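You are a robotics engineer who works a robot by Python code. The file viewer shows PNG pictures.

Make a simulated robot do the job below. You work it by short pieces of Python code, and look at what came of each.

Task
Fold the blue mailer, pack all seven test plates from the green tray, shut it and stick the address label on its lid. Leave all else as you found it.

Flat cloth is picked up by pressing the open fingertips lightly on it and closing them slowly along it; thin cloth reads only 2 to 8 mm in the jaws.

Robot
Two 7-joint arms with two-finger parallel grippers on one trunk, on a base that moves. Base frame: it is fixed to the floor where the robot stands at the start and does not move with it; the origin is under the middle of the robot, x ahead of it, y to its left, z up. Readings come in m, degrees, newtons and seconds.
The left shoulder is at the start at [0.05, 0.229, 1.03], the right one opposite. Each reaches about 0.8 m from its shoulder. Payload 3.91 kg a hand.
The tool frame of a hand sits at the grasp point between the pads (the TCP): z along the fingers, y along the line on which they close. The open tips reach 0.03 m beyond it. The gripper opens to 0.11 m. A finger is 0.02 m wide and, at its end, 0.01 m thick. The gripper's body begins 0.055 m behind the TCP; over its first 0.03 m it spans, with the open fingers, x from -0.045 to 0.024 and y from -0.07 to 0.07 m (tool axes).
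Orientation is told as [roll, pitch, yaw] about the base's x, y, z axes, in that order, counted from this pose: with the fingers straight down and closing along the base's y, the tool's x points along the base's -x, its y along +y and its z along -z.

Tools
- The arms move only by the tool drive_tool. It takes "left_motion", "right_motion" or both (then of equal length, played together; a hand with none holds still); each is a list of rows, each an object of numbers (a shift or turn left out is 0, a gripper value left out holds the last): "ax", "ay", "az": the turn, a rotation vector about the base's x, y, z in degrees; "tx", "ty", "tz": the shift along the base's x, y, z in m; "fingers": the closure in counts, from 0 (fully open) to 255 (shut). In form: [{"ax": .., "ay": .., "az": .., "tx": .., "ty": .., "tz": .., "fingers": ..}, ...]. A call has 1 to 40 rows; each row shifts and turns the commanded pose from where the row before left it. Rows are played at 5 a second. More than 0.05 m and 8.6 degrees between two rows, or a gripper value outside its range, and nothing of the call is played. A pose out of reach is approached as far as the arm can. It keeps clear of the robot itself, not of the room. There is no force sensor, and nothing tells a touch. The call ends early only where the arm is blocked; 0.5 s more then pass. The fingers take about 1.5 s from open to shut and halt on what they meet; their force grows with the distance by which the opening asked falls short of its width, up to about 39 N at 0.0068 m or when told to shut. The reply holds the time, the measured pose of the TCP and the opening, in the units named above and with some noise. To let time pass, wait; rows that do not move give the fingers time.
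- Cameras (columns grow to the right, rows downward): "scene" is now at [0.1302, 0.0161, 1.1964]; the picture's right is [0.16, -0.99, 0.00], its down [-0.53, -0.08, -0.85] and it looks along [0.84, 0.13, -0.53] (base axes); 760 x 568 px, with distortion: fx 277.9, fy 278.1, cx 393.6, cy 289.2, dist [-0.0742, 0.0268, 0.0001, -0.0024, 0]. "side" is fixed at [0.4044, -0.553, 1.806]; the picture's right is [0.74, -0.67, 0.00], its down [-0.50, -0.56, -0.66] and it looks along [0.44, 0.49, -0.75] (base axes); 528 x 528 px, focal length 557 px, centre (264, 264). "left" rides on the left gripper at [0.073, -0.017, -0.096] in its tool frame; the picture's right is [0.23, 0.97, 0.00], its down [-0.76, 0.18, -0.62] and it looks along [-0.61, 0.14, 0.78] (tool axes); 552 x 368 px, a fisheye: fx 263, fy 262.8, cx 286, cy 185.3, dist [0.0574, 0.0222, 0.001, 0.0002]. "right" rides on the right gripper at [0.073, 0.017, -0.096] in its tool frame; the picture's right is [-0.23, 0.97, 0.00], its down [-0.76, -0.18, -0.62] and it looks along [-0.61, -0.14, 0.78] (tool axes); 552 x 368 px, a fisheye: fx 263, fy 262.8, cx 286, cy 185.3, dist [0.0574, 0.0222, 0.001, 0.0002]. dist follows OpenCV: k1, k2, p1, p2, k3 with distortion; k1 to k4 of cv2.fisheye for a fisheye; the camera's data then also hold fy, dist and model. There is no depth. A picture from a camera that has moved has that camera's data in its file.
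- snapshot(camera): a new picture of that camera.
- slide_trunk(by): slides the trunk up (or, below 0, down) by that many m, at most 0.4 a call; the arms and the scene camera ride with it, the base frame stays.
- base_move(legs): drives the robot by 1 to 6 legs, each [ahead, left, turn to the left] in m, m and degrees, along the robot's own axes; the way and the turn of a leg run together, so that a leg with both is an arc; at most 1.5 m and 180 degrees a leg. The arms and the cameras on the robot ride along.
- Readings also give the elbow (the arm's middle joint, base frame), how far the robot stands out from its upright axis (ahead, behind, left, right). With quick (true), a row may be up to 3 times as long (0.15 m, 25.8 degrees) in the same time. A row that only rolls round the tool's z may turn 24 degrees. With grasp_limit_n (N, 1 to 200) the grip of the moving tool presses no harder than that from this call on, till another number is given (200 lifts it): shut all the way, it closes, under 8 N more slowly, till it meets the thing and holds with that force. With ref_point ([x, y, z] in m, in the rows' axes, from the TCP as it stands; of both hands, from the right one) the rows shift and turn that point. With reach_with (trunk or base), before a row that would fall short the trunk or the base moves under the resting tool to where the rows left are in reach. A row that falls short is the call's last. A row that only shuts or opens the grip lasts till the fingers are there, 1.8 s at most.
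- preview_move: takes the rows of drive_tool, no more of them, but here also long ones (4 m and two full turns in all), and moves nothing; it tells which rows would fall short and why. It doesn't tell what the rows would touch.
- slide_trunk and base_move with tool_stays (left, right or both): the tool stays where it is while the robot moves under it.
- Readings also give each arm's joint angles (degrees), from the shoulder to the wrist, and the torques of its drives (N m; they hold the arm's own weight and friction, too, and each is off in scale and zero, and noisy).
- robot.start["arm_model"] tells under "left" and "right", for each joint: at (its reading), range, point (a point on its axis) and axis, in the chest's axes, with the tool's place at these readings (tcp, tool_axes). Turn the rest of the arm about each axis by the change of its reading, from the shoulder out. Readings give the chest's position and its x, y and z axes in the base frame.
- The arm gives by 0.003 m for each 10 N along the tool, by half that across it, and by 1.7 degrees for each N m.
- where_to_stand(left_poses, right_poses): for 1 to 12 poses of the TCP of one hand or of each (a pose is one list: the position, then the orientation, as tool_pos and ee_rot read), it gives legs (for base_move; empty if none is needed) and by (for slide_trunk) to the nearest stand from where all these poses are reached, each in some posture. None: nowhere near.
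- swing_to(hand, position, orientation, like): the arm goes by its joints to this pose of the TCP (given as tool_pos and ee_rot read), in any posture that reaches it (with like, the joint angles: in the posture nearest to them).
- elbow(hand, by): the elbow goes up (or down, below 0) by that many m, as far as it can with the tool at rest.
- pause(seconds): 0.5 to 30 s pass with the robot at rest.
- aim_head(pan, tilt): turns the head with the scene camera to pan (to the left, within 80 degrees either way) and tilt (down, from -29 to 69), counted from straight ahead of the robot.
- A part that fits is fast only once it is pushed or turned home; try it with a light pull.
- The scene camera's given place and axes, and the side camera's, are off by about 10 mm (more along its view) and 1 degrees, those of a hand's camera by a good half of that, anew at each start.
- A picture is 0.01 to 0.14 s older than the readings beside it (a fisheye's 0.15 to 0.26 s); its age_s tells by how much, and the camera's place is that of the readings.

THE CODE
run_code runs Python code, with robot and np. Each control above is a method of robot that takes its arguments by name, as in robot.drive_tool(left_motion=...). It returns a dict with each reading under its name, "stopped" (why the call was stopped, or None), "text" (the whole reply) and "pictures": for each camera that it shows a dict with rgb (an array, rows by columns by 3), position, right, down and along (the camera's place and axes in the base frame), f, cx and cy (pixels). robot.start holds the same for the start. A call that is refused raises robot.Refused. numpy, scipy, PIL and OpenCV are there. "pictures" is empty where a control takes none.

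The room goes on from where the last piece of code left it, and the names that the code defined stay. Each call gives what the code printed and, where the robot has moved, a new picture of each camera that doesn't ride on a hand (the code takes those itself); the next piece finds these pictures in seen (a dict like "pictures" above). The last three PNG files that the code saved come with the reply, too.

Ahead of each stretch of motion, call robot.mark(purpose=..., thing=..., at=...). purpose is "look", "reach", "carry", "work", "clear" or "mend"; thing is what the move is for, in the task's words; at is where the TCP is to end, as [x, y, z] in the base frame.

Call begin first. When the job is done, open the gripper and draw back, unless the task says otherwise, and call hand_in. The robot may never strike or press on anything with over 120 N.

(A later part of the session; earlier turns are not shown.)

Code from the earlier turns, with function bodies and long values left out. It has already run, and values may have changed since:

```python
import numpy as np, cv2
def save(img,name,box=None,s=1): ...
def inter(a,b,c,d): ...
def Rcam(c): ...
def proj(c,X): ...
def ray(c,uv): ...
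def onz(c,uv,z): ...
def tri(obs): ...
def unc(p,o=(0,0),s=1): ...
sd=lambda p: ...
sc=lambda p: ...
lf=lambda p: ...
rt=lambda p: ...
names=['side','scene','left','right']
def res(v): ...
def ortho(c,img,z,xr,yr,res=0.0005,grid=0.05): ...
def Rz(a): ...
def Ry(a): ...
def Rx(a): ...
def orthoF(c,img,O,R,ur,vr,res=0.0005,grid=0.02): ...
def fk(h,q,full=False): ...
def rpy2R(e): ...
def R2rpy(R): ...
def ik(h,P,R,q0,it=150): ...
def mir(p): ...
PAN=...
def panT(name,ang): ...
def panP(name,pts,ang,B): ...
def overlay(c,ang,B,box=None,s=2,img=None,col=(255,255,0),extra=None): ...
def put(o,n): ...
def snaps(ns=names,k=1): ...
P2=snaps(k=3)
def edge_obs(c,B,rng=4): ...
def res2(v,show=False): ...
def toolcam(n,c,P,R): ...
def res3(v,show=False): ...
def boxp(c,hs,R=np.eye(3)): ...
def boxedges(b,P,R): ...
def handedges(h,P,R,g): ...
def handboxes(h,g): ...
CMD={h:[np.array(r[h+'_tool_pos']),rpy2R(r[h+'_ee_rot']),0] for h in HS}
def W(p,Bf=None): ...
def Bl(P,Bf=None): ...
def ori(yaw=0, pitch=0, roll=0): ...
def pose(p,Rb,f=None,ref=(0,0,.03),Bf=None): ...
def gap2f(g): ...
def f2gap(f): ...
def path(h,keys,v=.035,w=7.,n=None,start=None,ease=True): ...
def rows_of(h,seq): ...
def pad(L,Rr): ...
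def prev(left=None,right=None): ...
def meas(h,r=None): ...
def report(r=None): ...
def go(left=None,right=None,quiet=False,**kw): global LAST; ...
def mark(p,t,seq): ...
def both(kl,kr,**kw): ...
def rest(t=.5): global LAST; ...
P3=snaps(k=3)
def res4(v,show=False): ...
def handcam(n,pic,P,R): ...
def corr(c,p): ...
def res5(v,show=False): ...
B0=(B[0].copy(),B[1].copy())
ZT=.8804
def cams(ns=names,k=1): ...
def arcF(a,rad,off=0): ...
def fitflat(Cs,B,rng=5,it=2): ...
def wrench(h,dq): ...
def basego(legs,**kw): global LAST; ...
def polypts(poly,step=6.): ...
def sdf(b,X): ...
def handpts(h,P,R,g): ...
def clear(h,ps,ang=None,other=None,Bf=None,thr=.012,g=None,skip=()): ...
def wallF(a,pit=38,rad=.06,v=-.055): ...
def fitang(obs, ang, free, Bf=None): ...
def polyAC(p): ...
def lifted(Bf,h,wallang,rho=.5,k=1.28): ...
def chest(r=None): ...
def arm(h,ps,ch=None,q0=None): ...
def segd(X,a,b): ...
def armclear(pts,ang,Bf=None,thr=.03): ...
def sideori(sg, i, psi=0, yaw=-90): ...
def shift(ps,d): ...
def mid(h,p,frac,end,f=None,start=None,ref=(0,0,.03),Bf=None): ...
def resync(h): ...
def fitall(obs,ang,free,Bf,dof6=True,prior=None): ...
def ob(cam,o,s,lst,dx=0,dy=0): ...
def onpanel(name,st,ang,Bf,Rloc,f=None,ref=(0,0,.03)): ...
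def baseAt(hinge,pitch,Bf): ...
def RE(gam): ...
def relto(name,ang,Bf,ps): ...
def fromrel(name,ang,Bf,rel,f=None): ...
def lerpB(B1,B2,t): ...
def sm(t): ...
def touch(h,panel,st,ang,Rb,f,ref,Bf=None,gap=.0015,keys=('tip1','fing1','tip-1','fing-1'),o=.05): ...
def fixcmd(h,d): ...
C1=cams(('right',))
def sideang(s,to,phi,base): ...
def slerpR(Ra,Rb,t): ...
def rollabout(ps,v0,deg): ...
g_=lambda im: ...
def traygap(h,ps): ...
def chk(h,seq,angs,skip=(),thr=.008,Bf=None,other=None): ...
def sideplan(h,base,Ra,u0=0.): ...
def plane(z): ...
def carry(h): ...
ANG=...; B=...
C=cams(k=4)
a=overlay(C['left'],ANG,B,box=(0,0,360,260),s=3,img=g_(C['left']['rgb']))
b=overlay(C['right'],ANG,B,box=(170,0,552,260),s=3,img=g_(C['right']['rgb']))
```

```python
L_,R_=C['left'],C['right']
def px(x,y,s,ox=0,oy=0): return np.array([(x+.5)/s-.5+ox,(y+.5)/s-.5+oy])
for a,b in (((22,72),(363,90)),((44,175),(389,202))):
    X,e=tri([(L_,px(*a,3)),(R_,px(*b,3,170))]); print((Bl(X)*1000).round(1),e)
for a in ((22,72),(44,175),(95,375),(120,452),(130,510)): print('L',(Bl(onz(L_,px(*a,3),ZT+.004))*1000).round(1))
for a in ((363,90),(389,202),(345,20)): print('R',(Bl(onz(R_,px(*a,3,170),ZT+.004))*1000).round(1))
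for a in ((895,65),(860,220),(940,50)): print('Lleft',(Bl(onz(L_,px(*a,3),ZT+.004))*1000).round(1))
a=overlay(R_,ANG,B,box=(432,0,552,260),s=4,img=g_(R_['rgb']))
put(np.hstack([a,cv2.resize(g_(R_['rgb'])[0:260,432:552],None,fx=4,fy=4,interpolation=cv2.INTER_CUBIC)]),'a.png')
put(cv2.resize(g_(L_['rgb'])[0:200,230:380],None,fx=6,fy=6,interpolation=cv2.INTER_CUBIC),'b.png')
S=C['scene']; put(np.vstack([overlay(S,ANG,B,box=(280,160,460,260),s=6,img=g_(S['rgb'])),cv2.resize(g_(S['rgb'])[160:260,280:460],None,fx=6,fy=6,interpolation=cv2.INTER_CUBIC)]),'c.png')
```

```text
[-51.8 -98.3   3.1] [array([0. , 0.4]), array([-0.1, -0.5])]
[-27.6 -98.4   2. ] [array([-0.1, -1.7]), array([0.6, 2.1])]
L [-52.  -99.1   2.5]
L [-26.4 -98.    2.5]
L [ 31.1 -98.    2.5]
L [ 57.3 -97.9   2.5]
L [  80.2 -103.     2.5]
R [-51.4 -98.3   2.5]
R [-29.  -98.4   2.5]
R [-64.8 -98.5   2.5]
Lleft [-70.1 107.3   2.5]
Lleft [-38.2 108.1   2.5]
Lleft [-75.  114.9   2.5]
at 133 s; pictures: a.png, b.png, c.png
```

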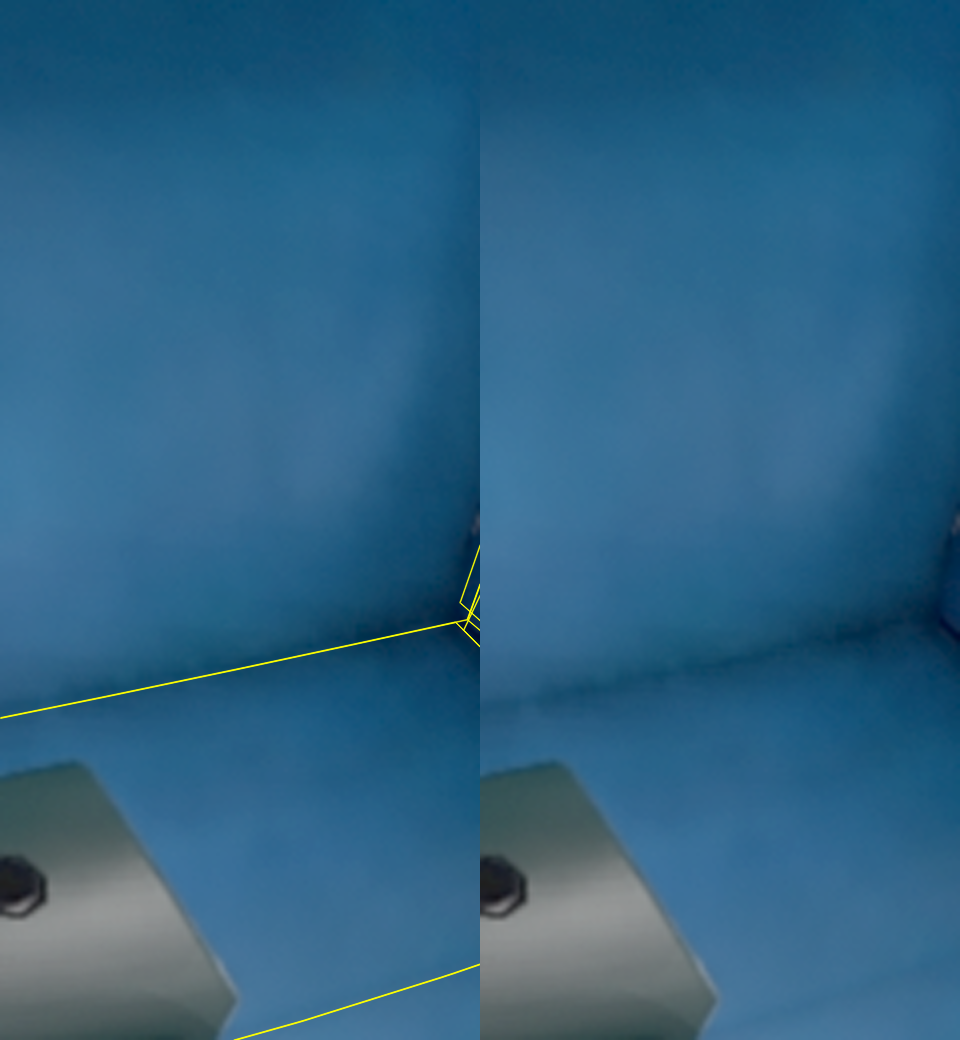

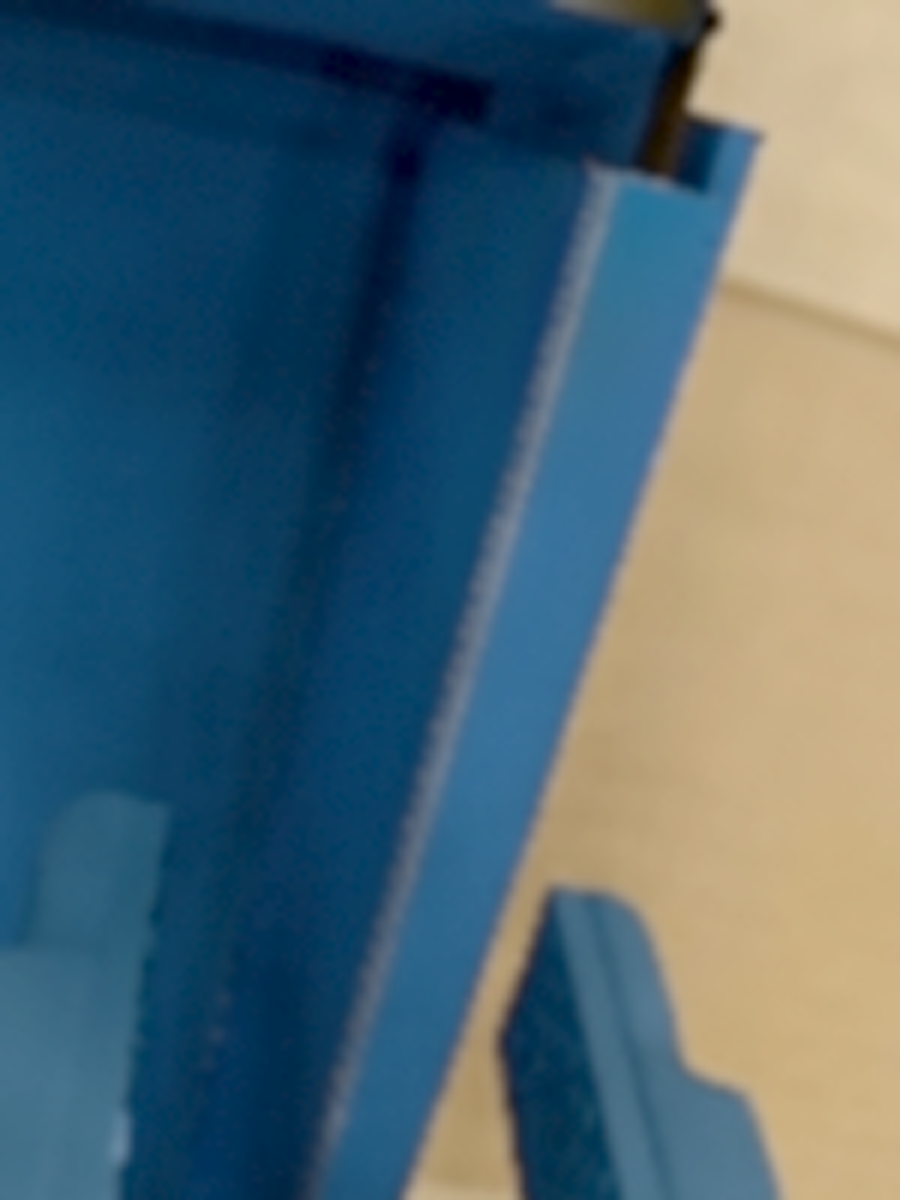

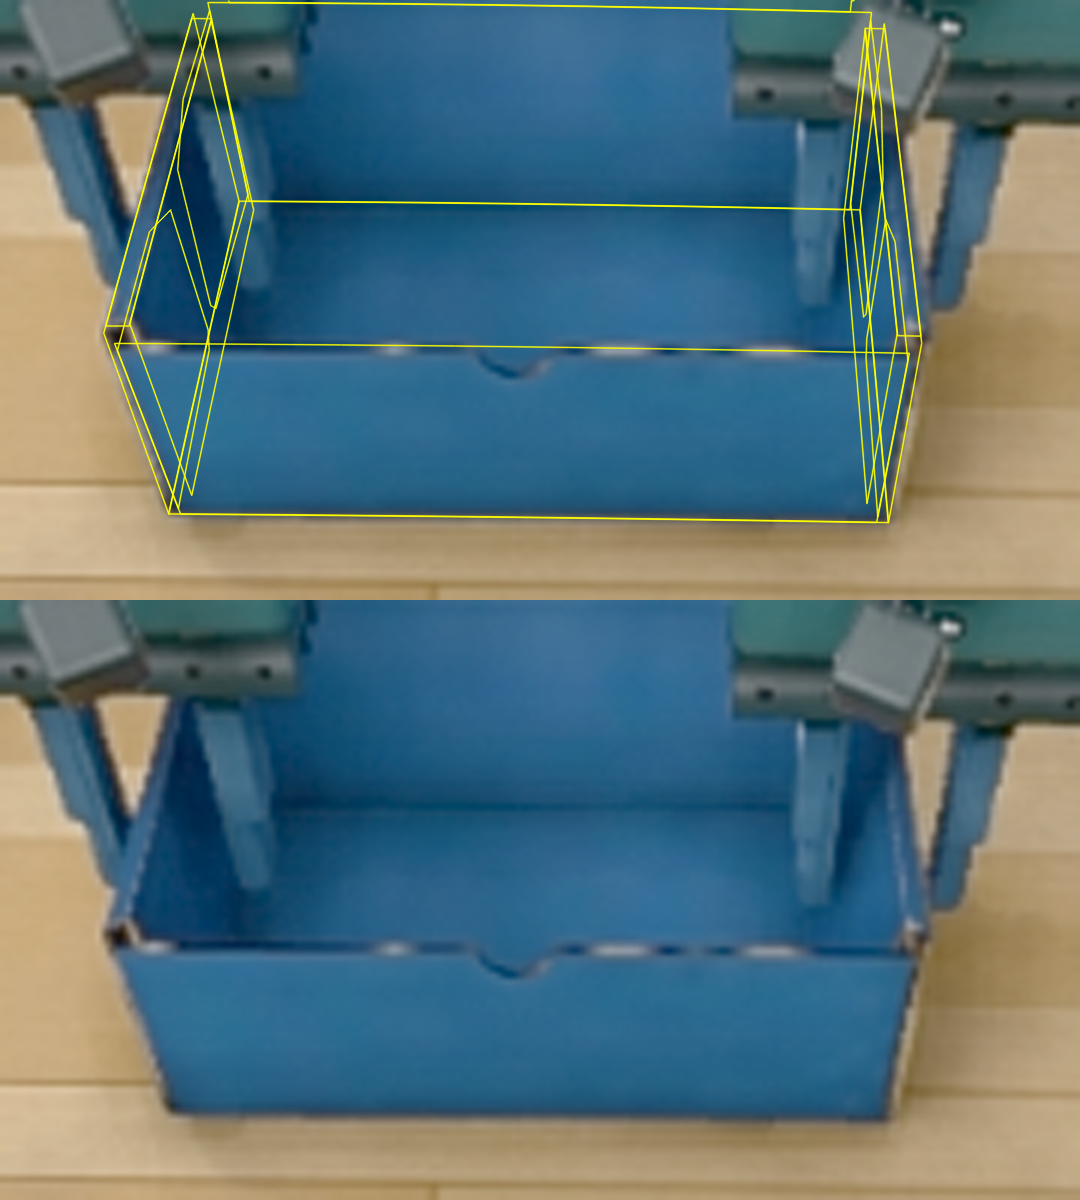

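```python
def iscam(v): return isinstance(v,dict) and 'rgb' in v
for k,v in list(globals().items()):
    if iscam(v): print(k,'cam',v['rgb'].shape,Bl(v['position']).round(3))
    elif isinstance(v,dict) and any(iscam(x) for x in v.values()): print(k,{n:Bl(x['position']).round(3).tolist() for n,x in v.items() if iscam(x)})
put(np.hstack([cv2.resize(g_(L_['rgb'])[0:80,280:380],None,fx=7,fy=7,interpolation=cv2.INTER_CUBIC),cv2.resize(g_(R_['rgb'])[0:80,160:260],None,fx=7,fy=7,interpolation=cv2.INTER_CUBIC)]),'a.png')
```

```text
seen {'scene': [-0.461, -0.043, 0.431], 'side': [-0.237, -0.709, 0.924]}
P0 {'scene': [-0.572, -0.173, 0.314], 'right': [-0.359, -0.231, 0.288], 'left': [-0.398, 0.036, 0.24], 'side': [-0.237, -0.709, 0.924]}
S cam (568, 760, 3) [-0.448 -0.044  0.426]
cs cam (528, 528, 3) [-0.236 -0.712  0.924]
cn cam (568, 760, 3) [-0.562 -0.178  0.312]
P1 {'side': [-0.237, -0.709, 0.924], 'scene': [-0.594, -0.192, 0.424], 'left': [-0.398, 0.036, 0.389], 'right': [-0.359, -0.232, 0.439]}
P2 {'side': [-0.237, -0.709, 0.924], 'scene': [-0.404, -0.043, 0.424], 'left': [-0.186, 0.165, 0.391], 'right': [-0.175, -0.106, 0.439]}
TC {'left': [-0.625, -0.213, -0.978], 'right': [-0.629, -0.179, -0.978]}
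C {'side': [-0.236, -0.712, 0.924], 'scene': [-0.448, -0.044, 0.426], 'left': [-0.077, 0.096, 0.164], 'right': [-0.066, -0.097, 0.159]}
P3 {'side': [-0.237, -0.709, 0.924], 'scene': [-0.406, -0.043, 0.429], 'left': [-0.08, -0.007, 0.126], 'right': [-0.275, -0.084, 0.125]}
c cam (368, 552, 3) [-0.216  0.052  0.176]
Pp {'side': [-0.237, -0.709, 0.924], 'scene': [-0.406, -0.043, 0.429], 'left': [-0.08, -0.007, 0.126], 'right': [-0.275, -0.084, 0.125]}
cc cam (568, 760, 3) [-0.391 -0.043  0.419]
C1 {'right': [-0.088, -0.228, 0.141]}
c2s cam (568, 760, 3) [-0.391 -0.043  0.419]
c2l cam (368, 552, 3) [-0.19   0.161  0.393]
c0 cam (528, 528, 3) [-0.236 -0.712  0.924]
cl cam (368, 552, 3) [-0.245  0.089  0.156]
L_ cam (368, 552, 3) [-0.077  0.096  0.164]
R_ cam (368, 552, 3) [-0.066 -0.097  0.159]
at 133 s; pictures: a.png
```

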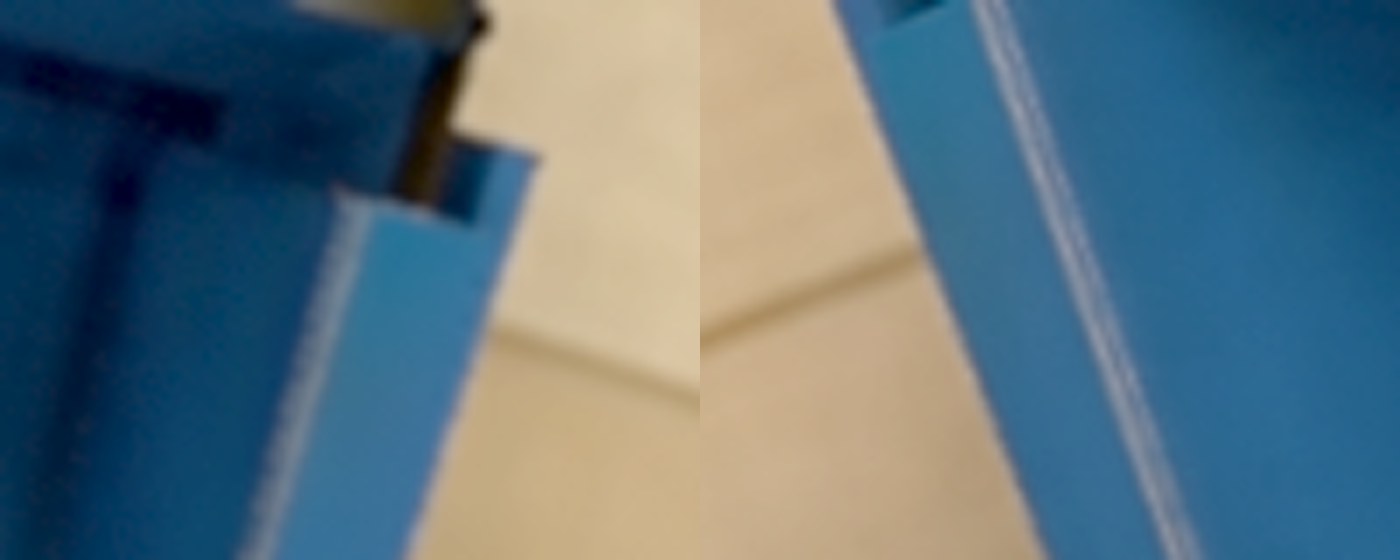

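```python
put(cv2.resize(g_(P2['right']['rgb']),None,fx=2.5,fy=2.5,interpolation=cv2.INTER_CUBIC),'a.png')
put(cv2.resize(g_(C1['right']['rgb']),None,fx=2.5,fy=2.5,interpolation=cv2.INTER_CUBIC),'b.png')
put(cv2.resize(g_(P3['left']['rgb']),None,fx=2.5,fy=2.5,interpolation=cv2.INTER_CUBIC),'c.png')
```

```text
at 133 s; pictures: a.png, b.png, c.png
```

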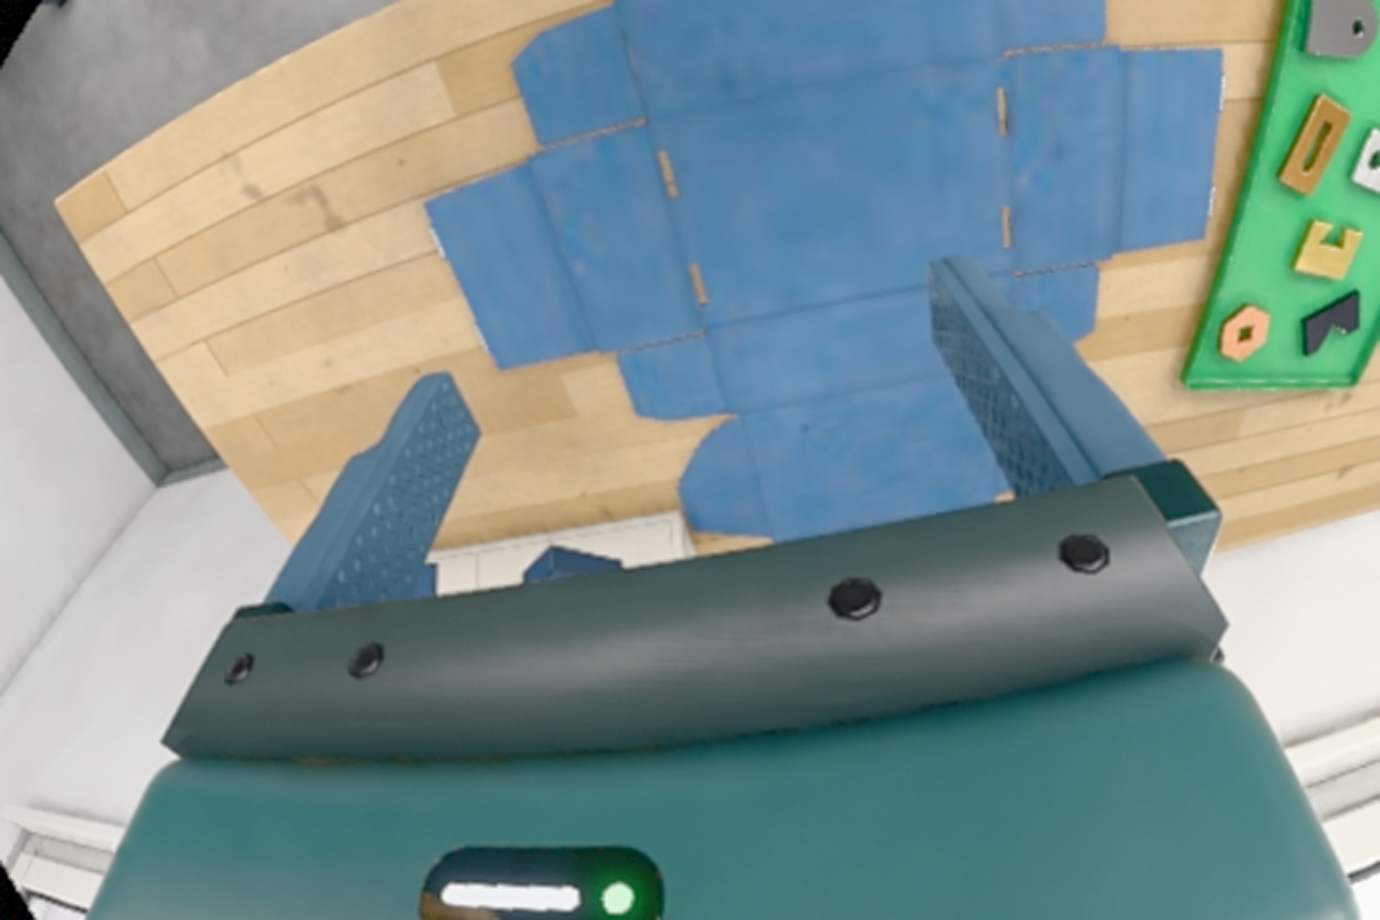

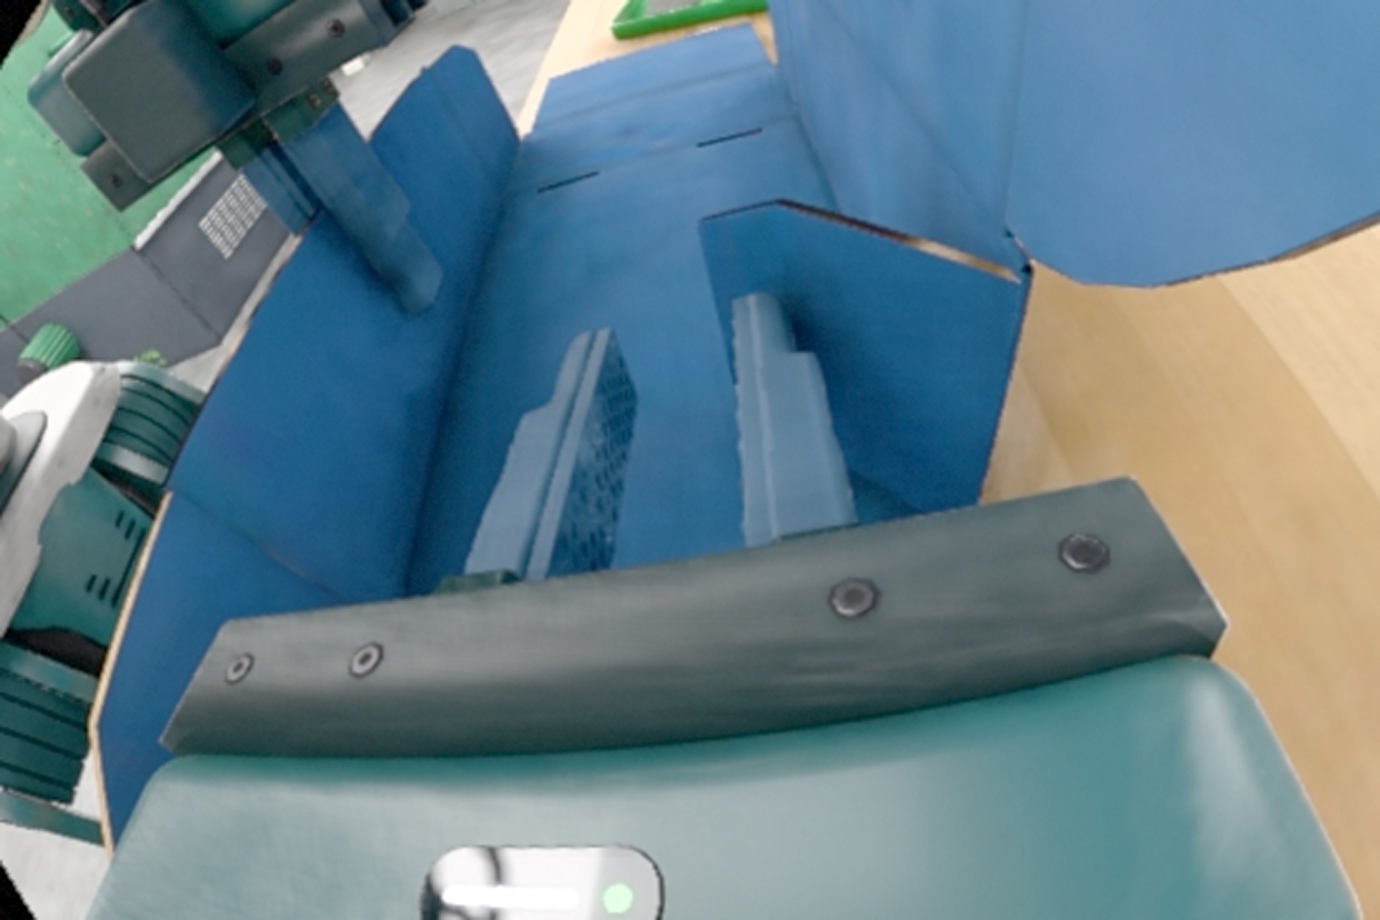

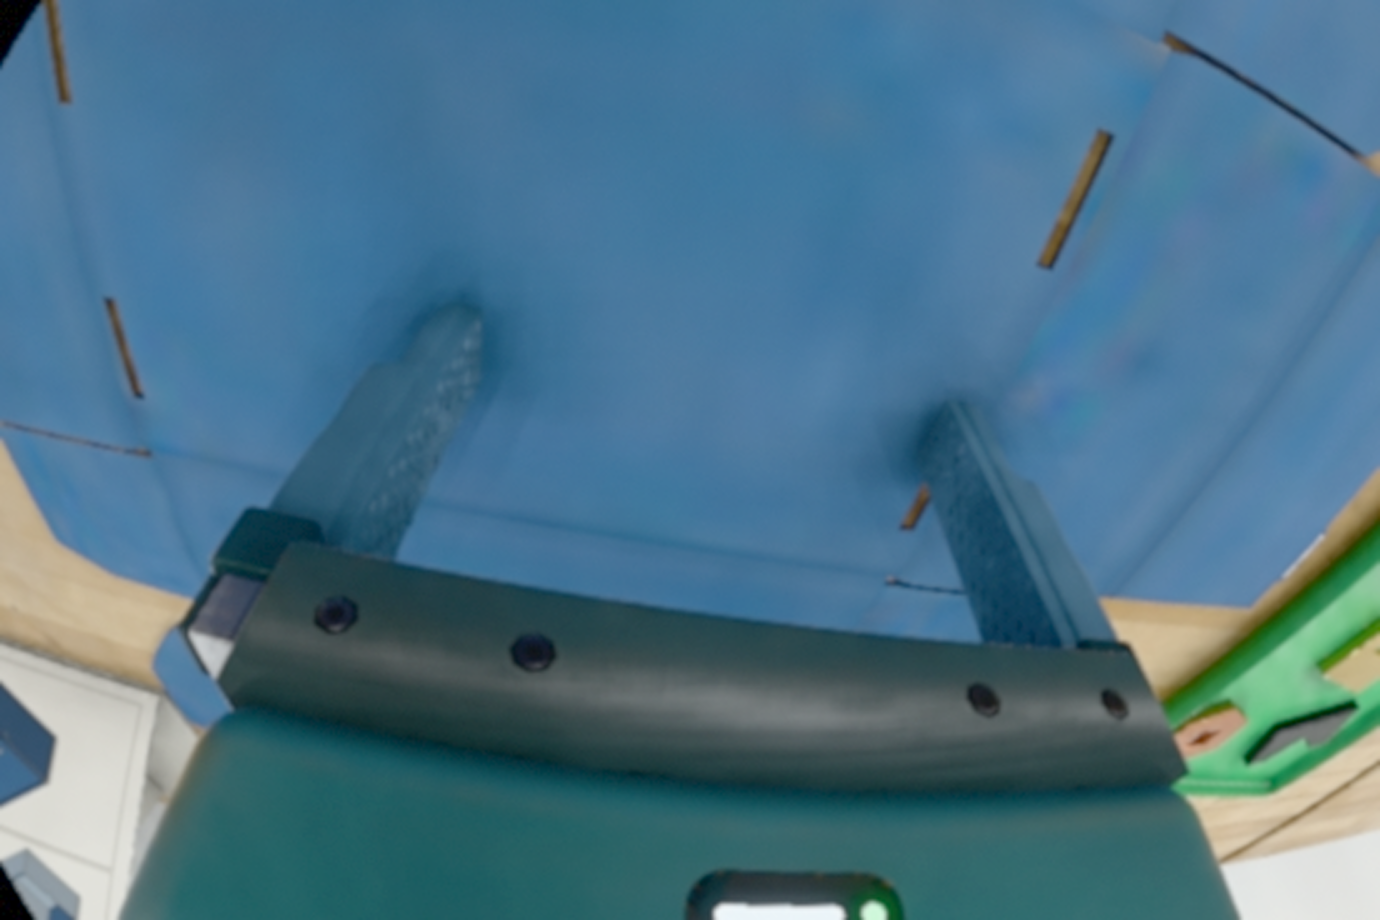

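```python
resync('right')
k1=pose((0.002,-.1208,.012),ori(0),gap2f(.030)); k2=pose((0.002,-.1208,.009),ori(0),255)
R=path('right',[k1,k2],v=.01)
robot.mark(purpose='mend',thing='right side wall of the blue mailer',at=[float(x) for x in k2[0].round(4)])
go(right=R+[R[-1]]*3)
C=cams(k=3); L_,R_=C['left'],C['right']
put(np.hstack([cv2.resize(g_(L_['rgb'])[0:260,0:120],None,fx=4,fy=4,interpolation=cv2.INTER_CUBIC),cv2.resize(g_(R_['rgb'])[0:260,170:360],None,fx=4,fy=4,interpolation=cv2.INTER_CUBIC)]),'c.png')
```

```text
left tip [ -1.1 116.2  35.4] dev [-1.1 -1.4 -0.6] rdev [-0.1 -0.   0.1] gap 0.0357 q [90, 26, -100, 69, 94, -81, 43] tq [16.41, -0.03, 5.76, -0.59, 0.09, -0.07, -0.05]
right tip [   1.9 -119.1   10. ] dev [-0.2  1.7  1. ] rdev [ 0.  -0.2  0.1] gap 0.0087 q [92, 12, -111, 61, -78, 73, -133] tq [16.34, -0.21, 4.75, -1.55, 0.0, -0.16, -0.02]
t 135.1 chest [0.148, 0.1445, 1.1883] stopped None
at 135 s; pictures: scene, side, c.png
```

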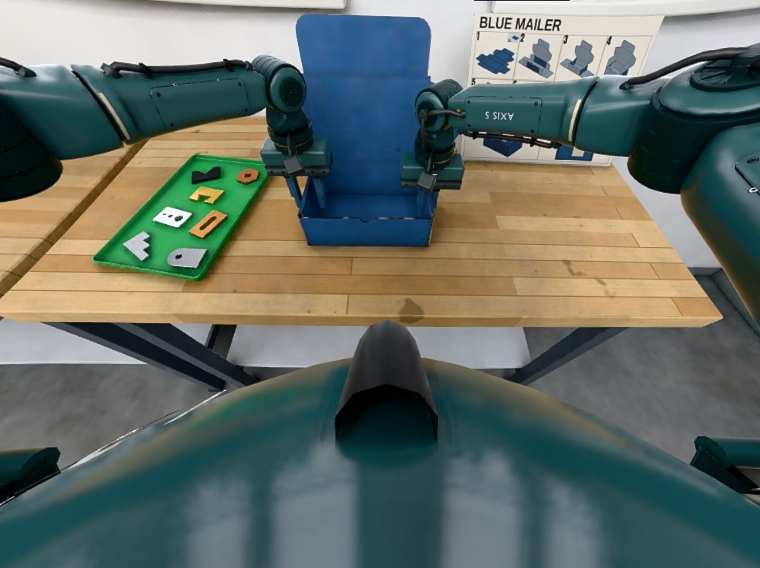

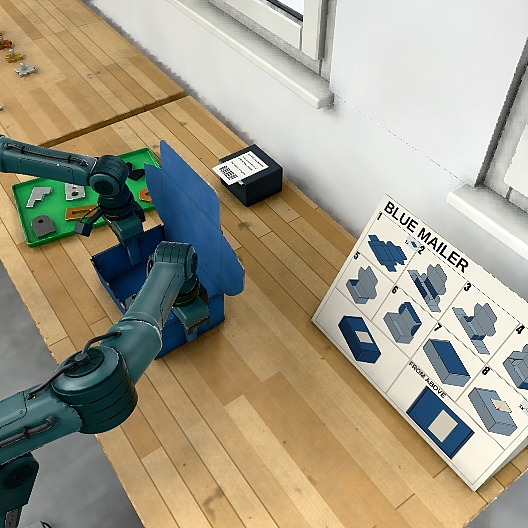

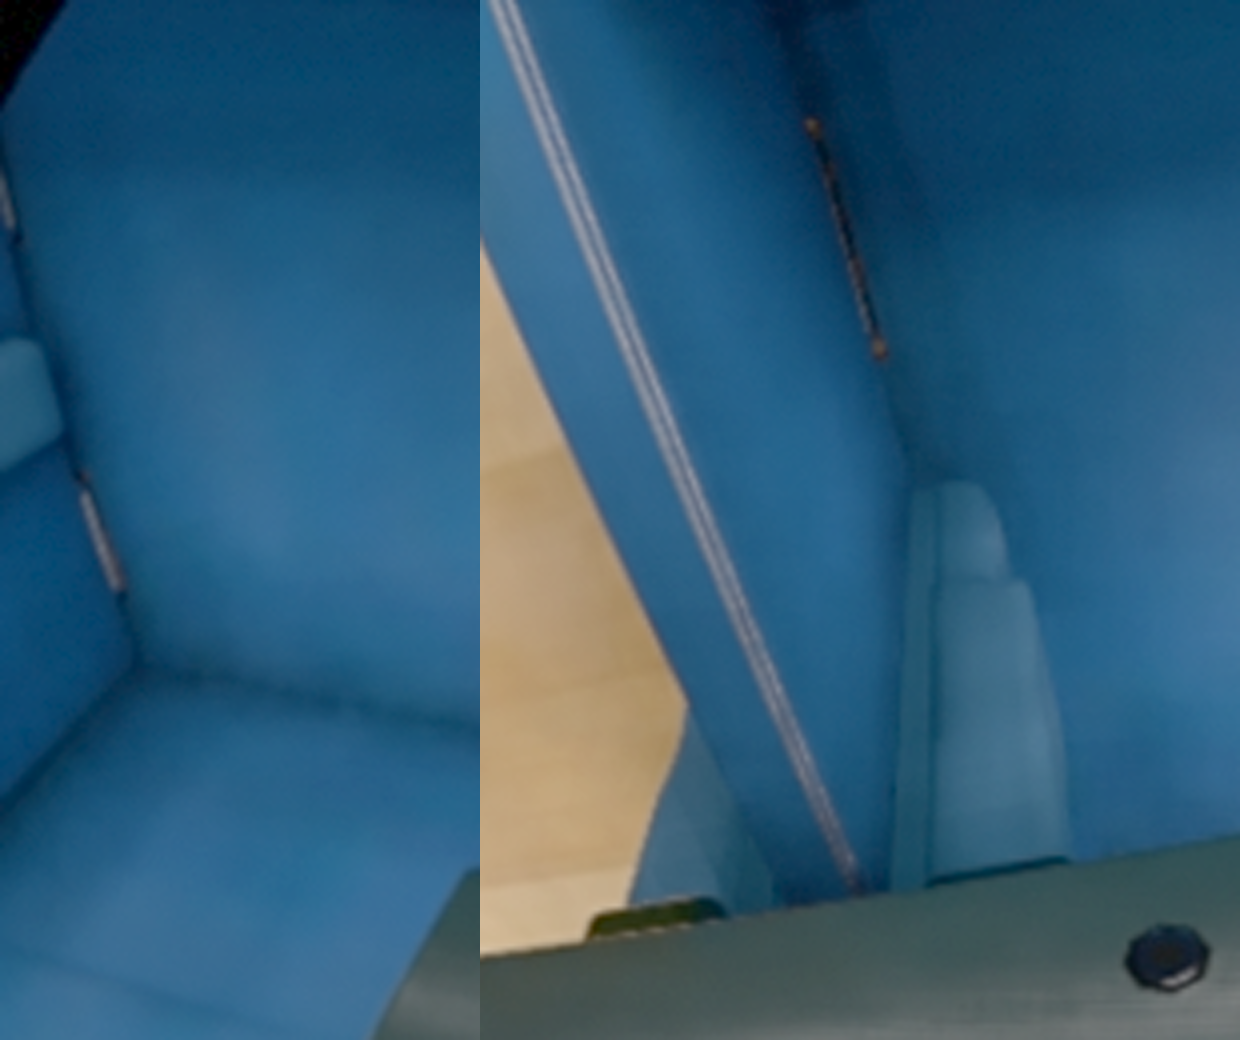

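```python
C=cams(k=8); L_,R_=C['left'],C['right']
z=lambda im,b,s:cv2.resize(g_(im)[b[1]:b[3],b[0]:b[2]],None,fx=s,fy=s,interpolation=cv2.INTER_CUBIC)
put(np.hstack([z(L_['rgb'],(0,100,50,170),12),z(R_['rgb'],(235,20,285,90+0),12)]),'a.png')
put(np.hstack([z(L_['rgb'],(265,10,325,130),8),z(R_['rgb'],(492,90,552,210),8)]),'b.png')
for a in ((82,478),(122,590)): print('L',(Bl(onz(L_,px(*a,4),ZT+.004))*1000).round(1))
for a in ((812-480,124),(881-480,352)): print('R',(Bl(onz(R_,px(*a,4,170),ZT+.003))*1000).round(1))
put(overlay(R_,ANG,B,box=(150,0,552,260),s=3,img=g_(R_['rgb'])),'c.png')
```

```text
L [  26.9 -110.8    2.5]
L [  55.4 -109.9    2.5]
R [ -55.8 -114.7    1.5]
R [ -24.7 -114.2    1.5]
at 135 s; pictures: a.png, b.png, c.png
```

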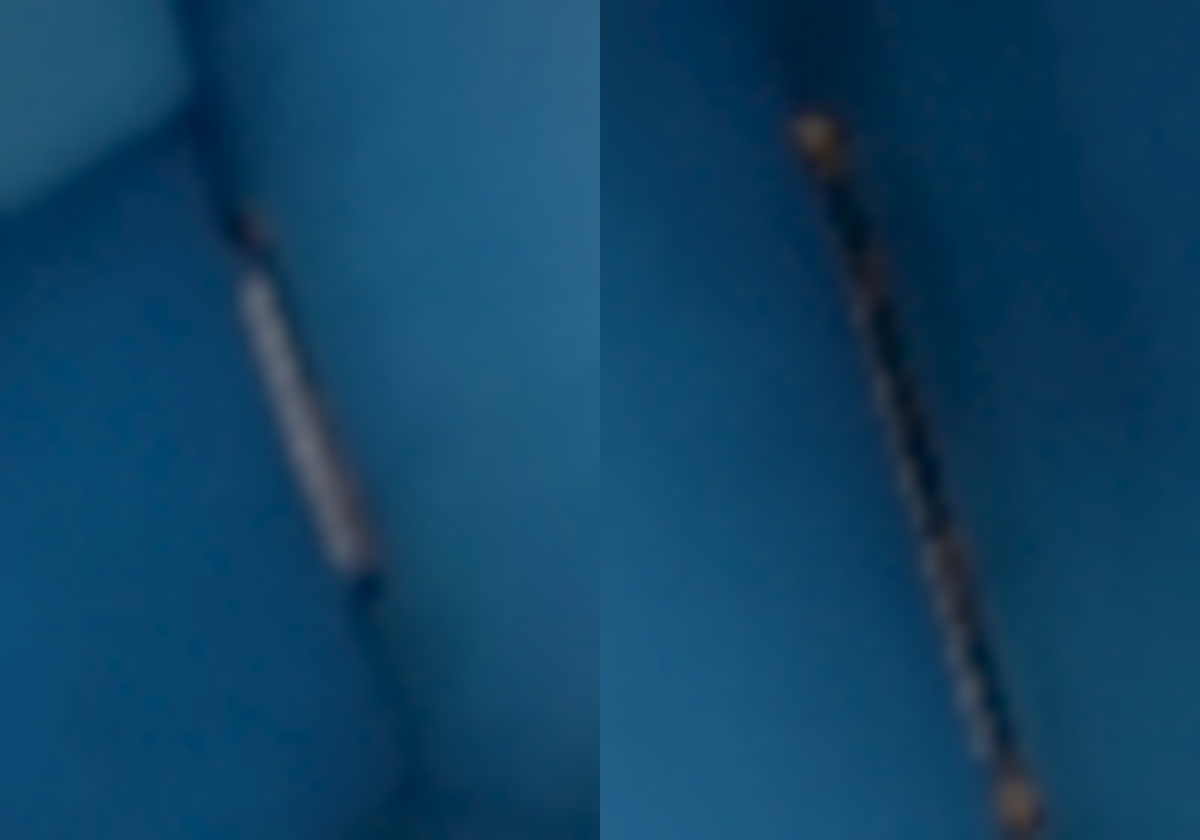

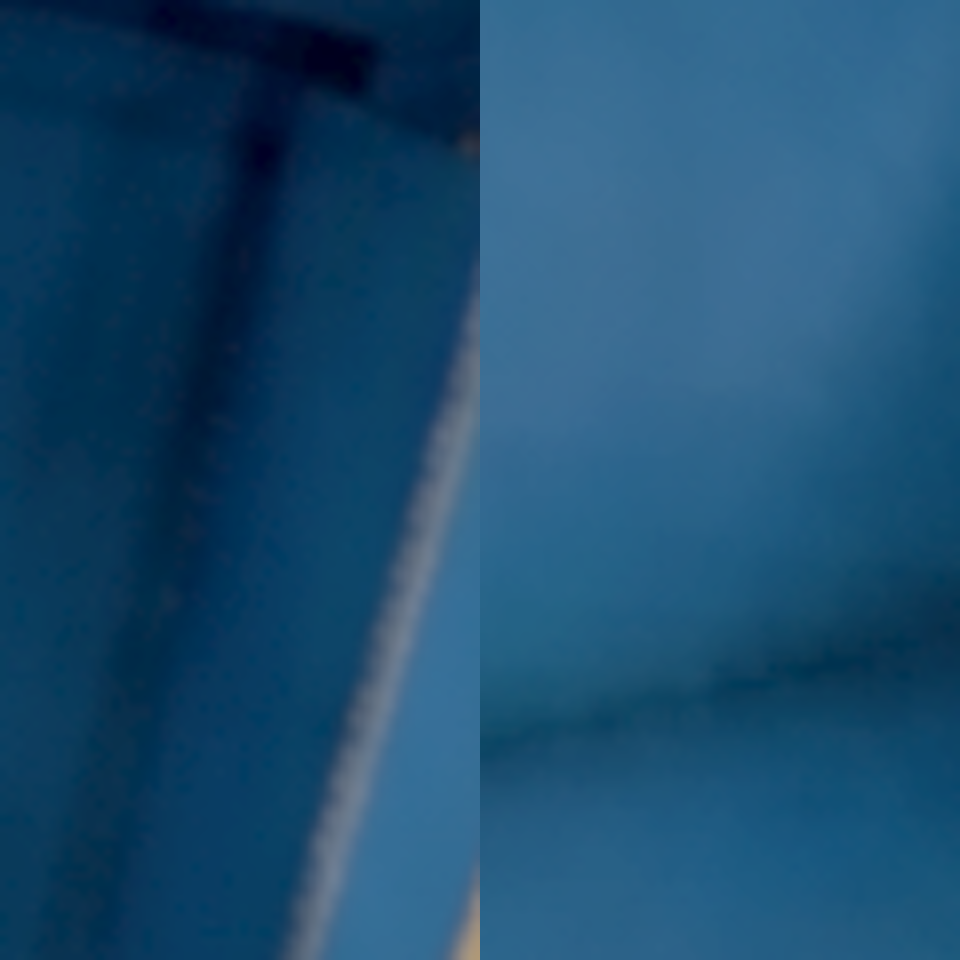

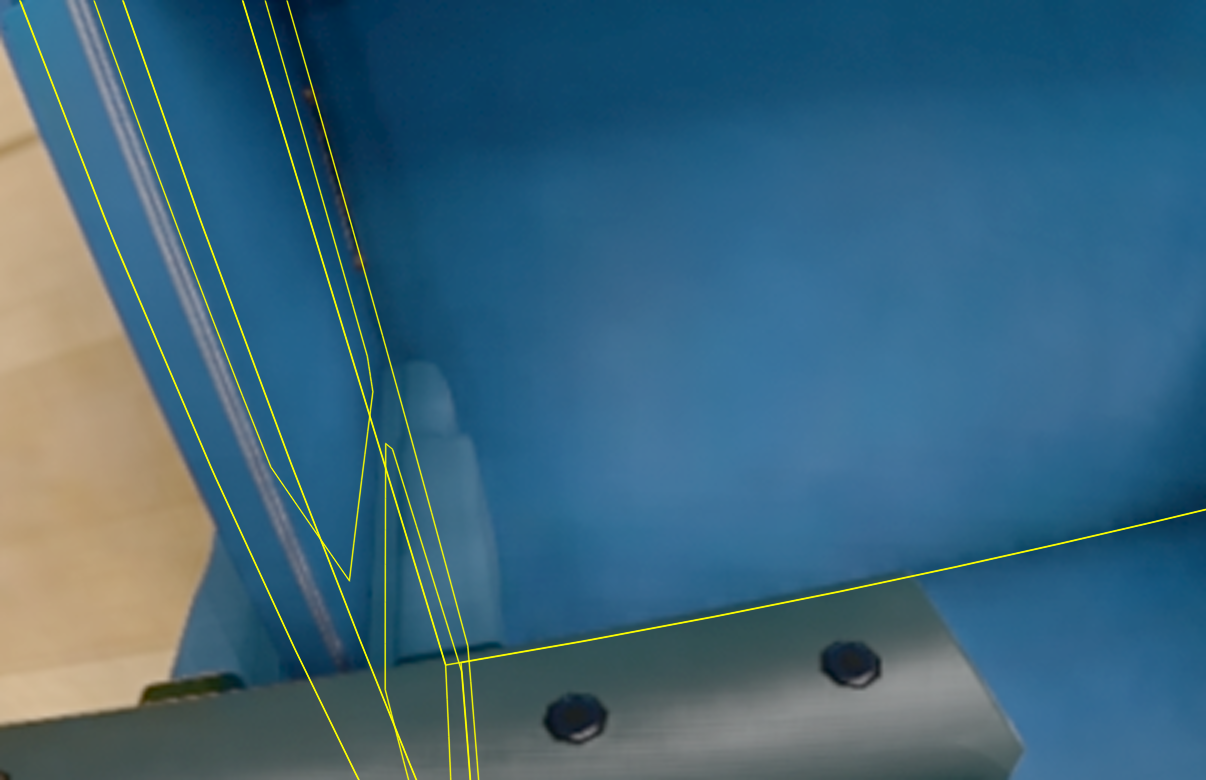

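```python
p=CMD['right']
seq=[(p[0],p[1],f) for f in (240,230,218,204,190,186)]
robot.mark(purpose='clear',thing='right side wall of the blue mailer',at=[float(x) for x in p[0].round(4)])
go(right=seq)
C=cams(k=4); L_,R_=C['left'],C['right']
put(np.hstack([z(L_['rgb'],(0,0,120,260),4),z(R_['rgb'],(170,0,360,260),4)]),'c.png')
```

```text
left tip [ -1.  116.1  35.3] dev [-1.  -1.5 -0.7] rdev [-0.1 -0.   0.1] gap 0.0357 q [90, 26, -100, 69, 94, -81, 43] tq [16.26, 0.25, 5.5, -0.76, -0.03, -0.15, -0.07]
right tip [   2.5 -117.7    8.6] dev [ 0.5  3.1 -0.4] rdev [ 0.  -0.1  0.1] gap 0.0299 q [92, 12, -111, 61, -78, 73, -133] tq [17.22, 1.23, 5.36, -2.78, -0.09, 0.01, -0.05]
t 137.8 chest [0.1482, 0.1444, 1.1882] stopped None
at 138 s; pictures: scene, side, c.png
```

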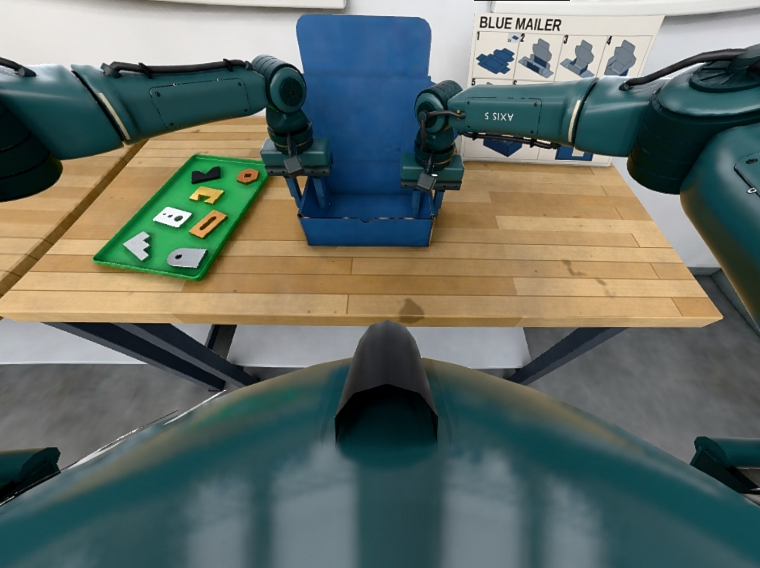

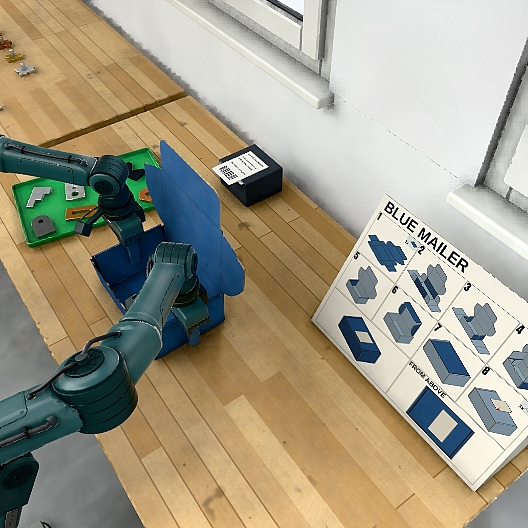

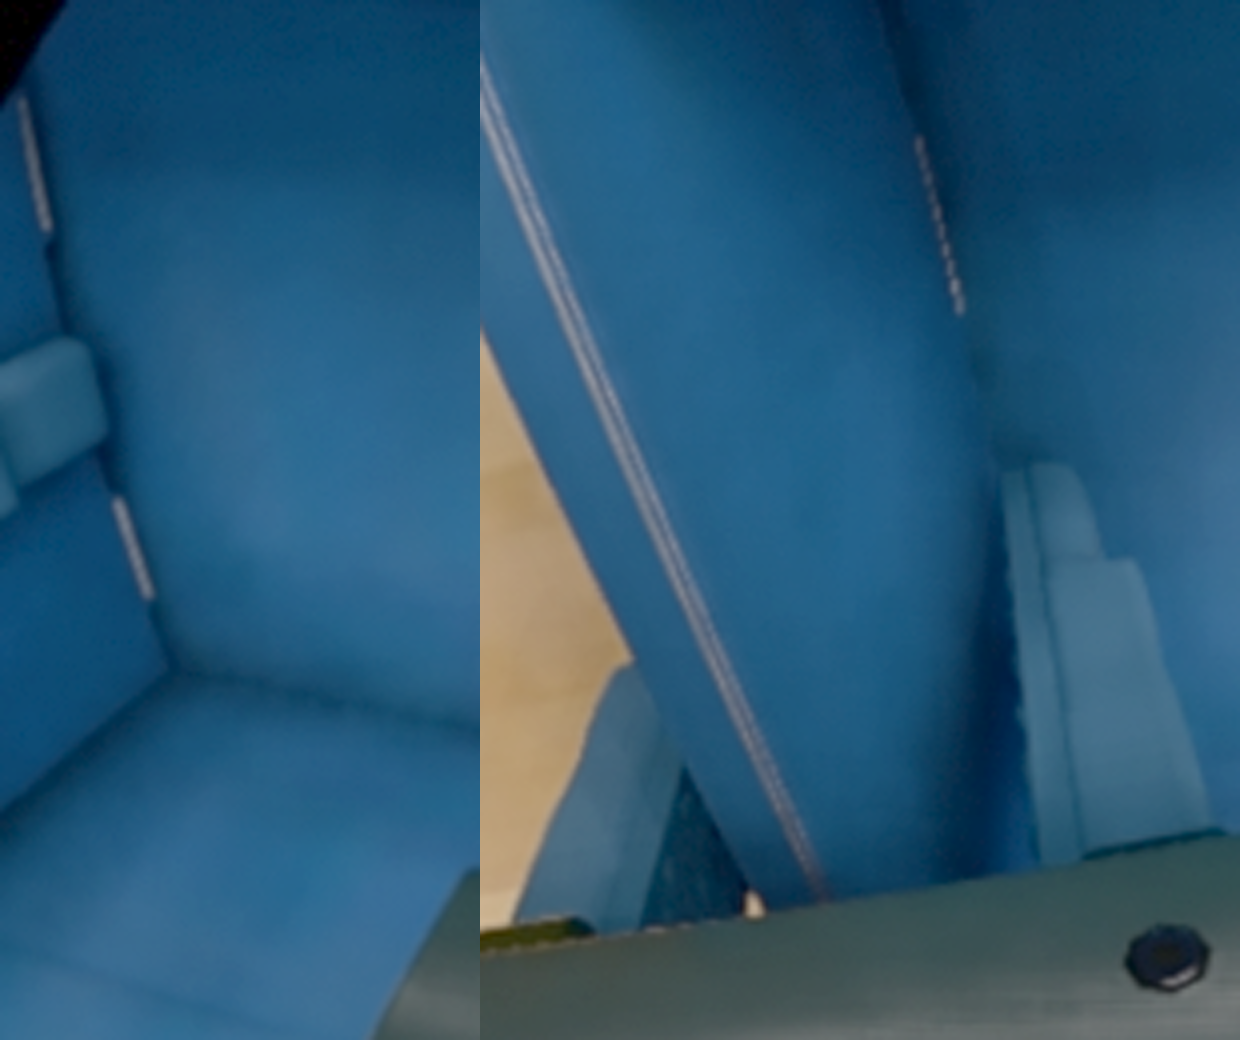

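```python
fixcmd('right',[0,2.9,-.4])
c3=P3['left']
pts=[(1105,135),(1047,265),(65,100),(110,300),(138,395),(908,527)]
X=np.array([Bl(onz(c3,px(*a,2.5),ZT+.003),B0) for a in pts])*1000; print(X.round(1))
print('slot width', [np.round(1000*np.linalg.norm(onz(c3,px(1066,200,2.5),ZT+.003)-onz(c3,px(1083,207,2.5),ZT+.003)),1)])
# strip profile: silhouette and white line, as seen from each hand camera
def prof(c,row,x0,x1):
    im=c['rgb'][row-1:row+2,x0:x1].astype(float).mean(0); return im
for nm,c,rows,x0,x1 in (('L',L_,(60,100,140),290,360),('R',R_,(100,140,180),170,260)):
    for r in rows:
        im=prof(c,r,x0,x1); red=im[:,0]; tb=(red>im[:,2]).astype(int)
        e=np.where(np.diff(tb)!=0)[0]; e=(e[0] if nm=='L' else e[-1]) if len(e) else None
        if e is None: continue
        m=np.where(tb==0)[0]; m=m[np.abs(m-e)>3]; w=m[np.argmax(red[m])]
        out=[]
        for x in (e+.5,w):
            d=ray(c,np.array([x0+x,r]))@B[1]; o=Bl(c['position']); out.append((round(np.degrees(np.arctan2(d[1],-d[2])),2),round(1000*(o[1]+d[1]*(0.082-o[2])/d[2]),1)))
        print(nm,r,x0+e,x0+w,out,Bl(c['position']).round(4))
put(np.hstack([z(L_['rgb'],(270,0,380,180),5),z(R_['rgb'],(140,0,290,180),5)]),'a.png')
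```

```text
[[ -49.8  110.9    1.9]
 [ -20.4  111.4    1.9]
 [ -19.7 -106.5    1.9]
 [  30.6 -106.3    1.9]
 [  60.3 -106.6    1.9]
 [  57.8  111.2    1.9]]
slot width [np.float64(4.4)]
L 60 346 328 [(np.float64(15.64), np.float64(118.9)), (np.float64(11.95), np.float64(113.3))] [-0.0773  0.0961  0.1636]
L 100 333 316 [(np.float64(15.75), np.float64(119.1)), (np.float64(12.03), np.float64(113.5))] [-0.0773  0.0961  0.1636]
L 140 319 303 [(np.float64(15.71), np.float64(119.0)), (np.float64(11.89), np.float64(113.3))] [-0.0773  0.0961  0.1636]
R 100 177 200 [(np.float64(-27.41), np.float64(-122.8)), (np.float64(-23.01), np.float64(-117.7))] [-0.0644 -0.0944  0.1368]
R 140 196 217 [(np.float64(-27.29), np.float64(-122.7)), (np.float64(-22.98), np.float64(-117.6))] [-0.0644 -0.0944  0.1368]
R 180 197 235 [(np.float64(-31.33), np.float64(-127.8)), (np.float64(-22.88), np.float64(-117.5))] [-0.0644 -0.0944  0.1368]
at 138 s; pictures: a.png
```

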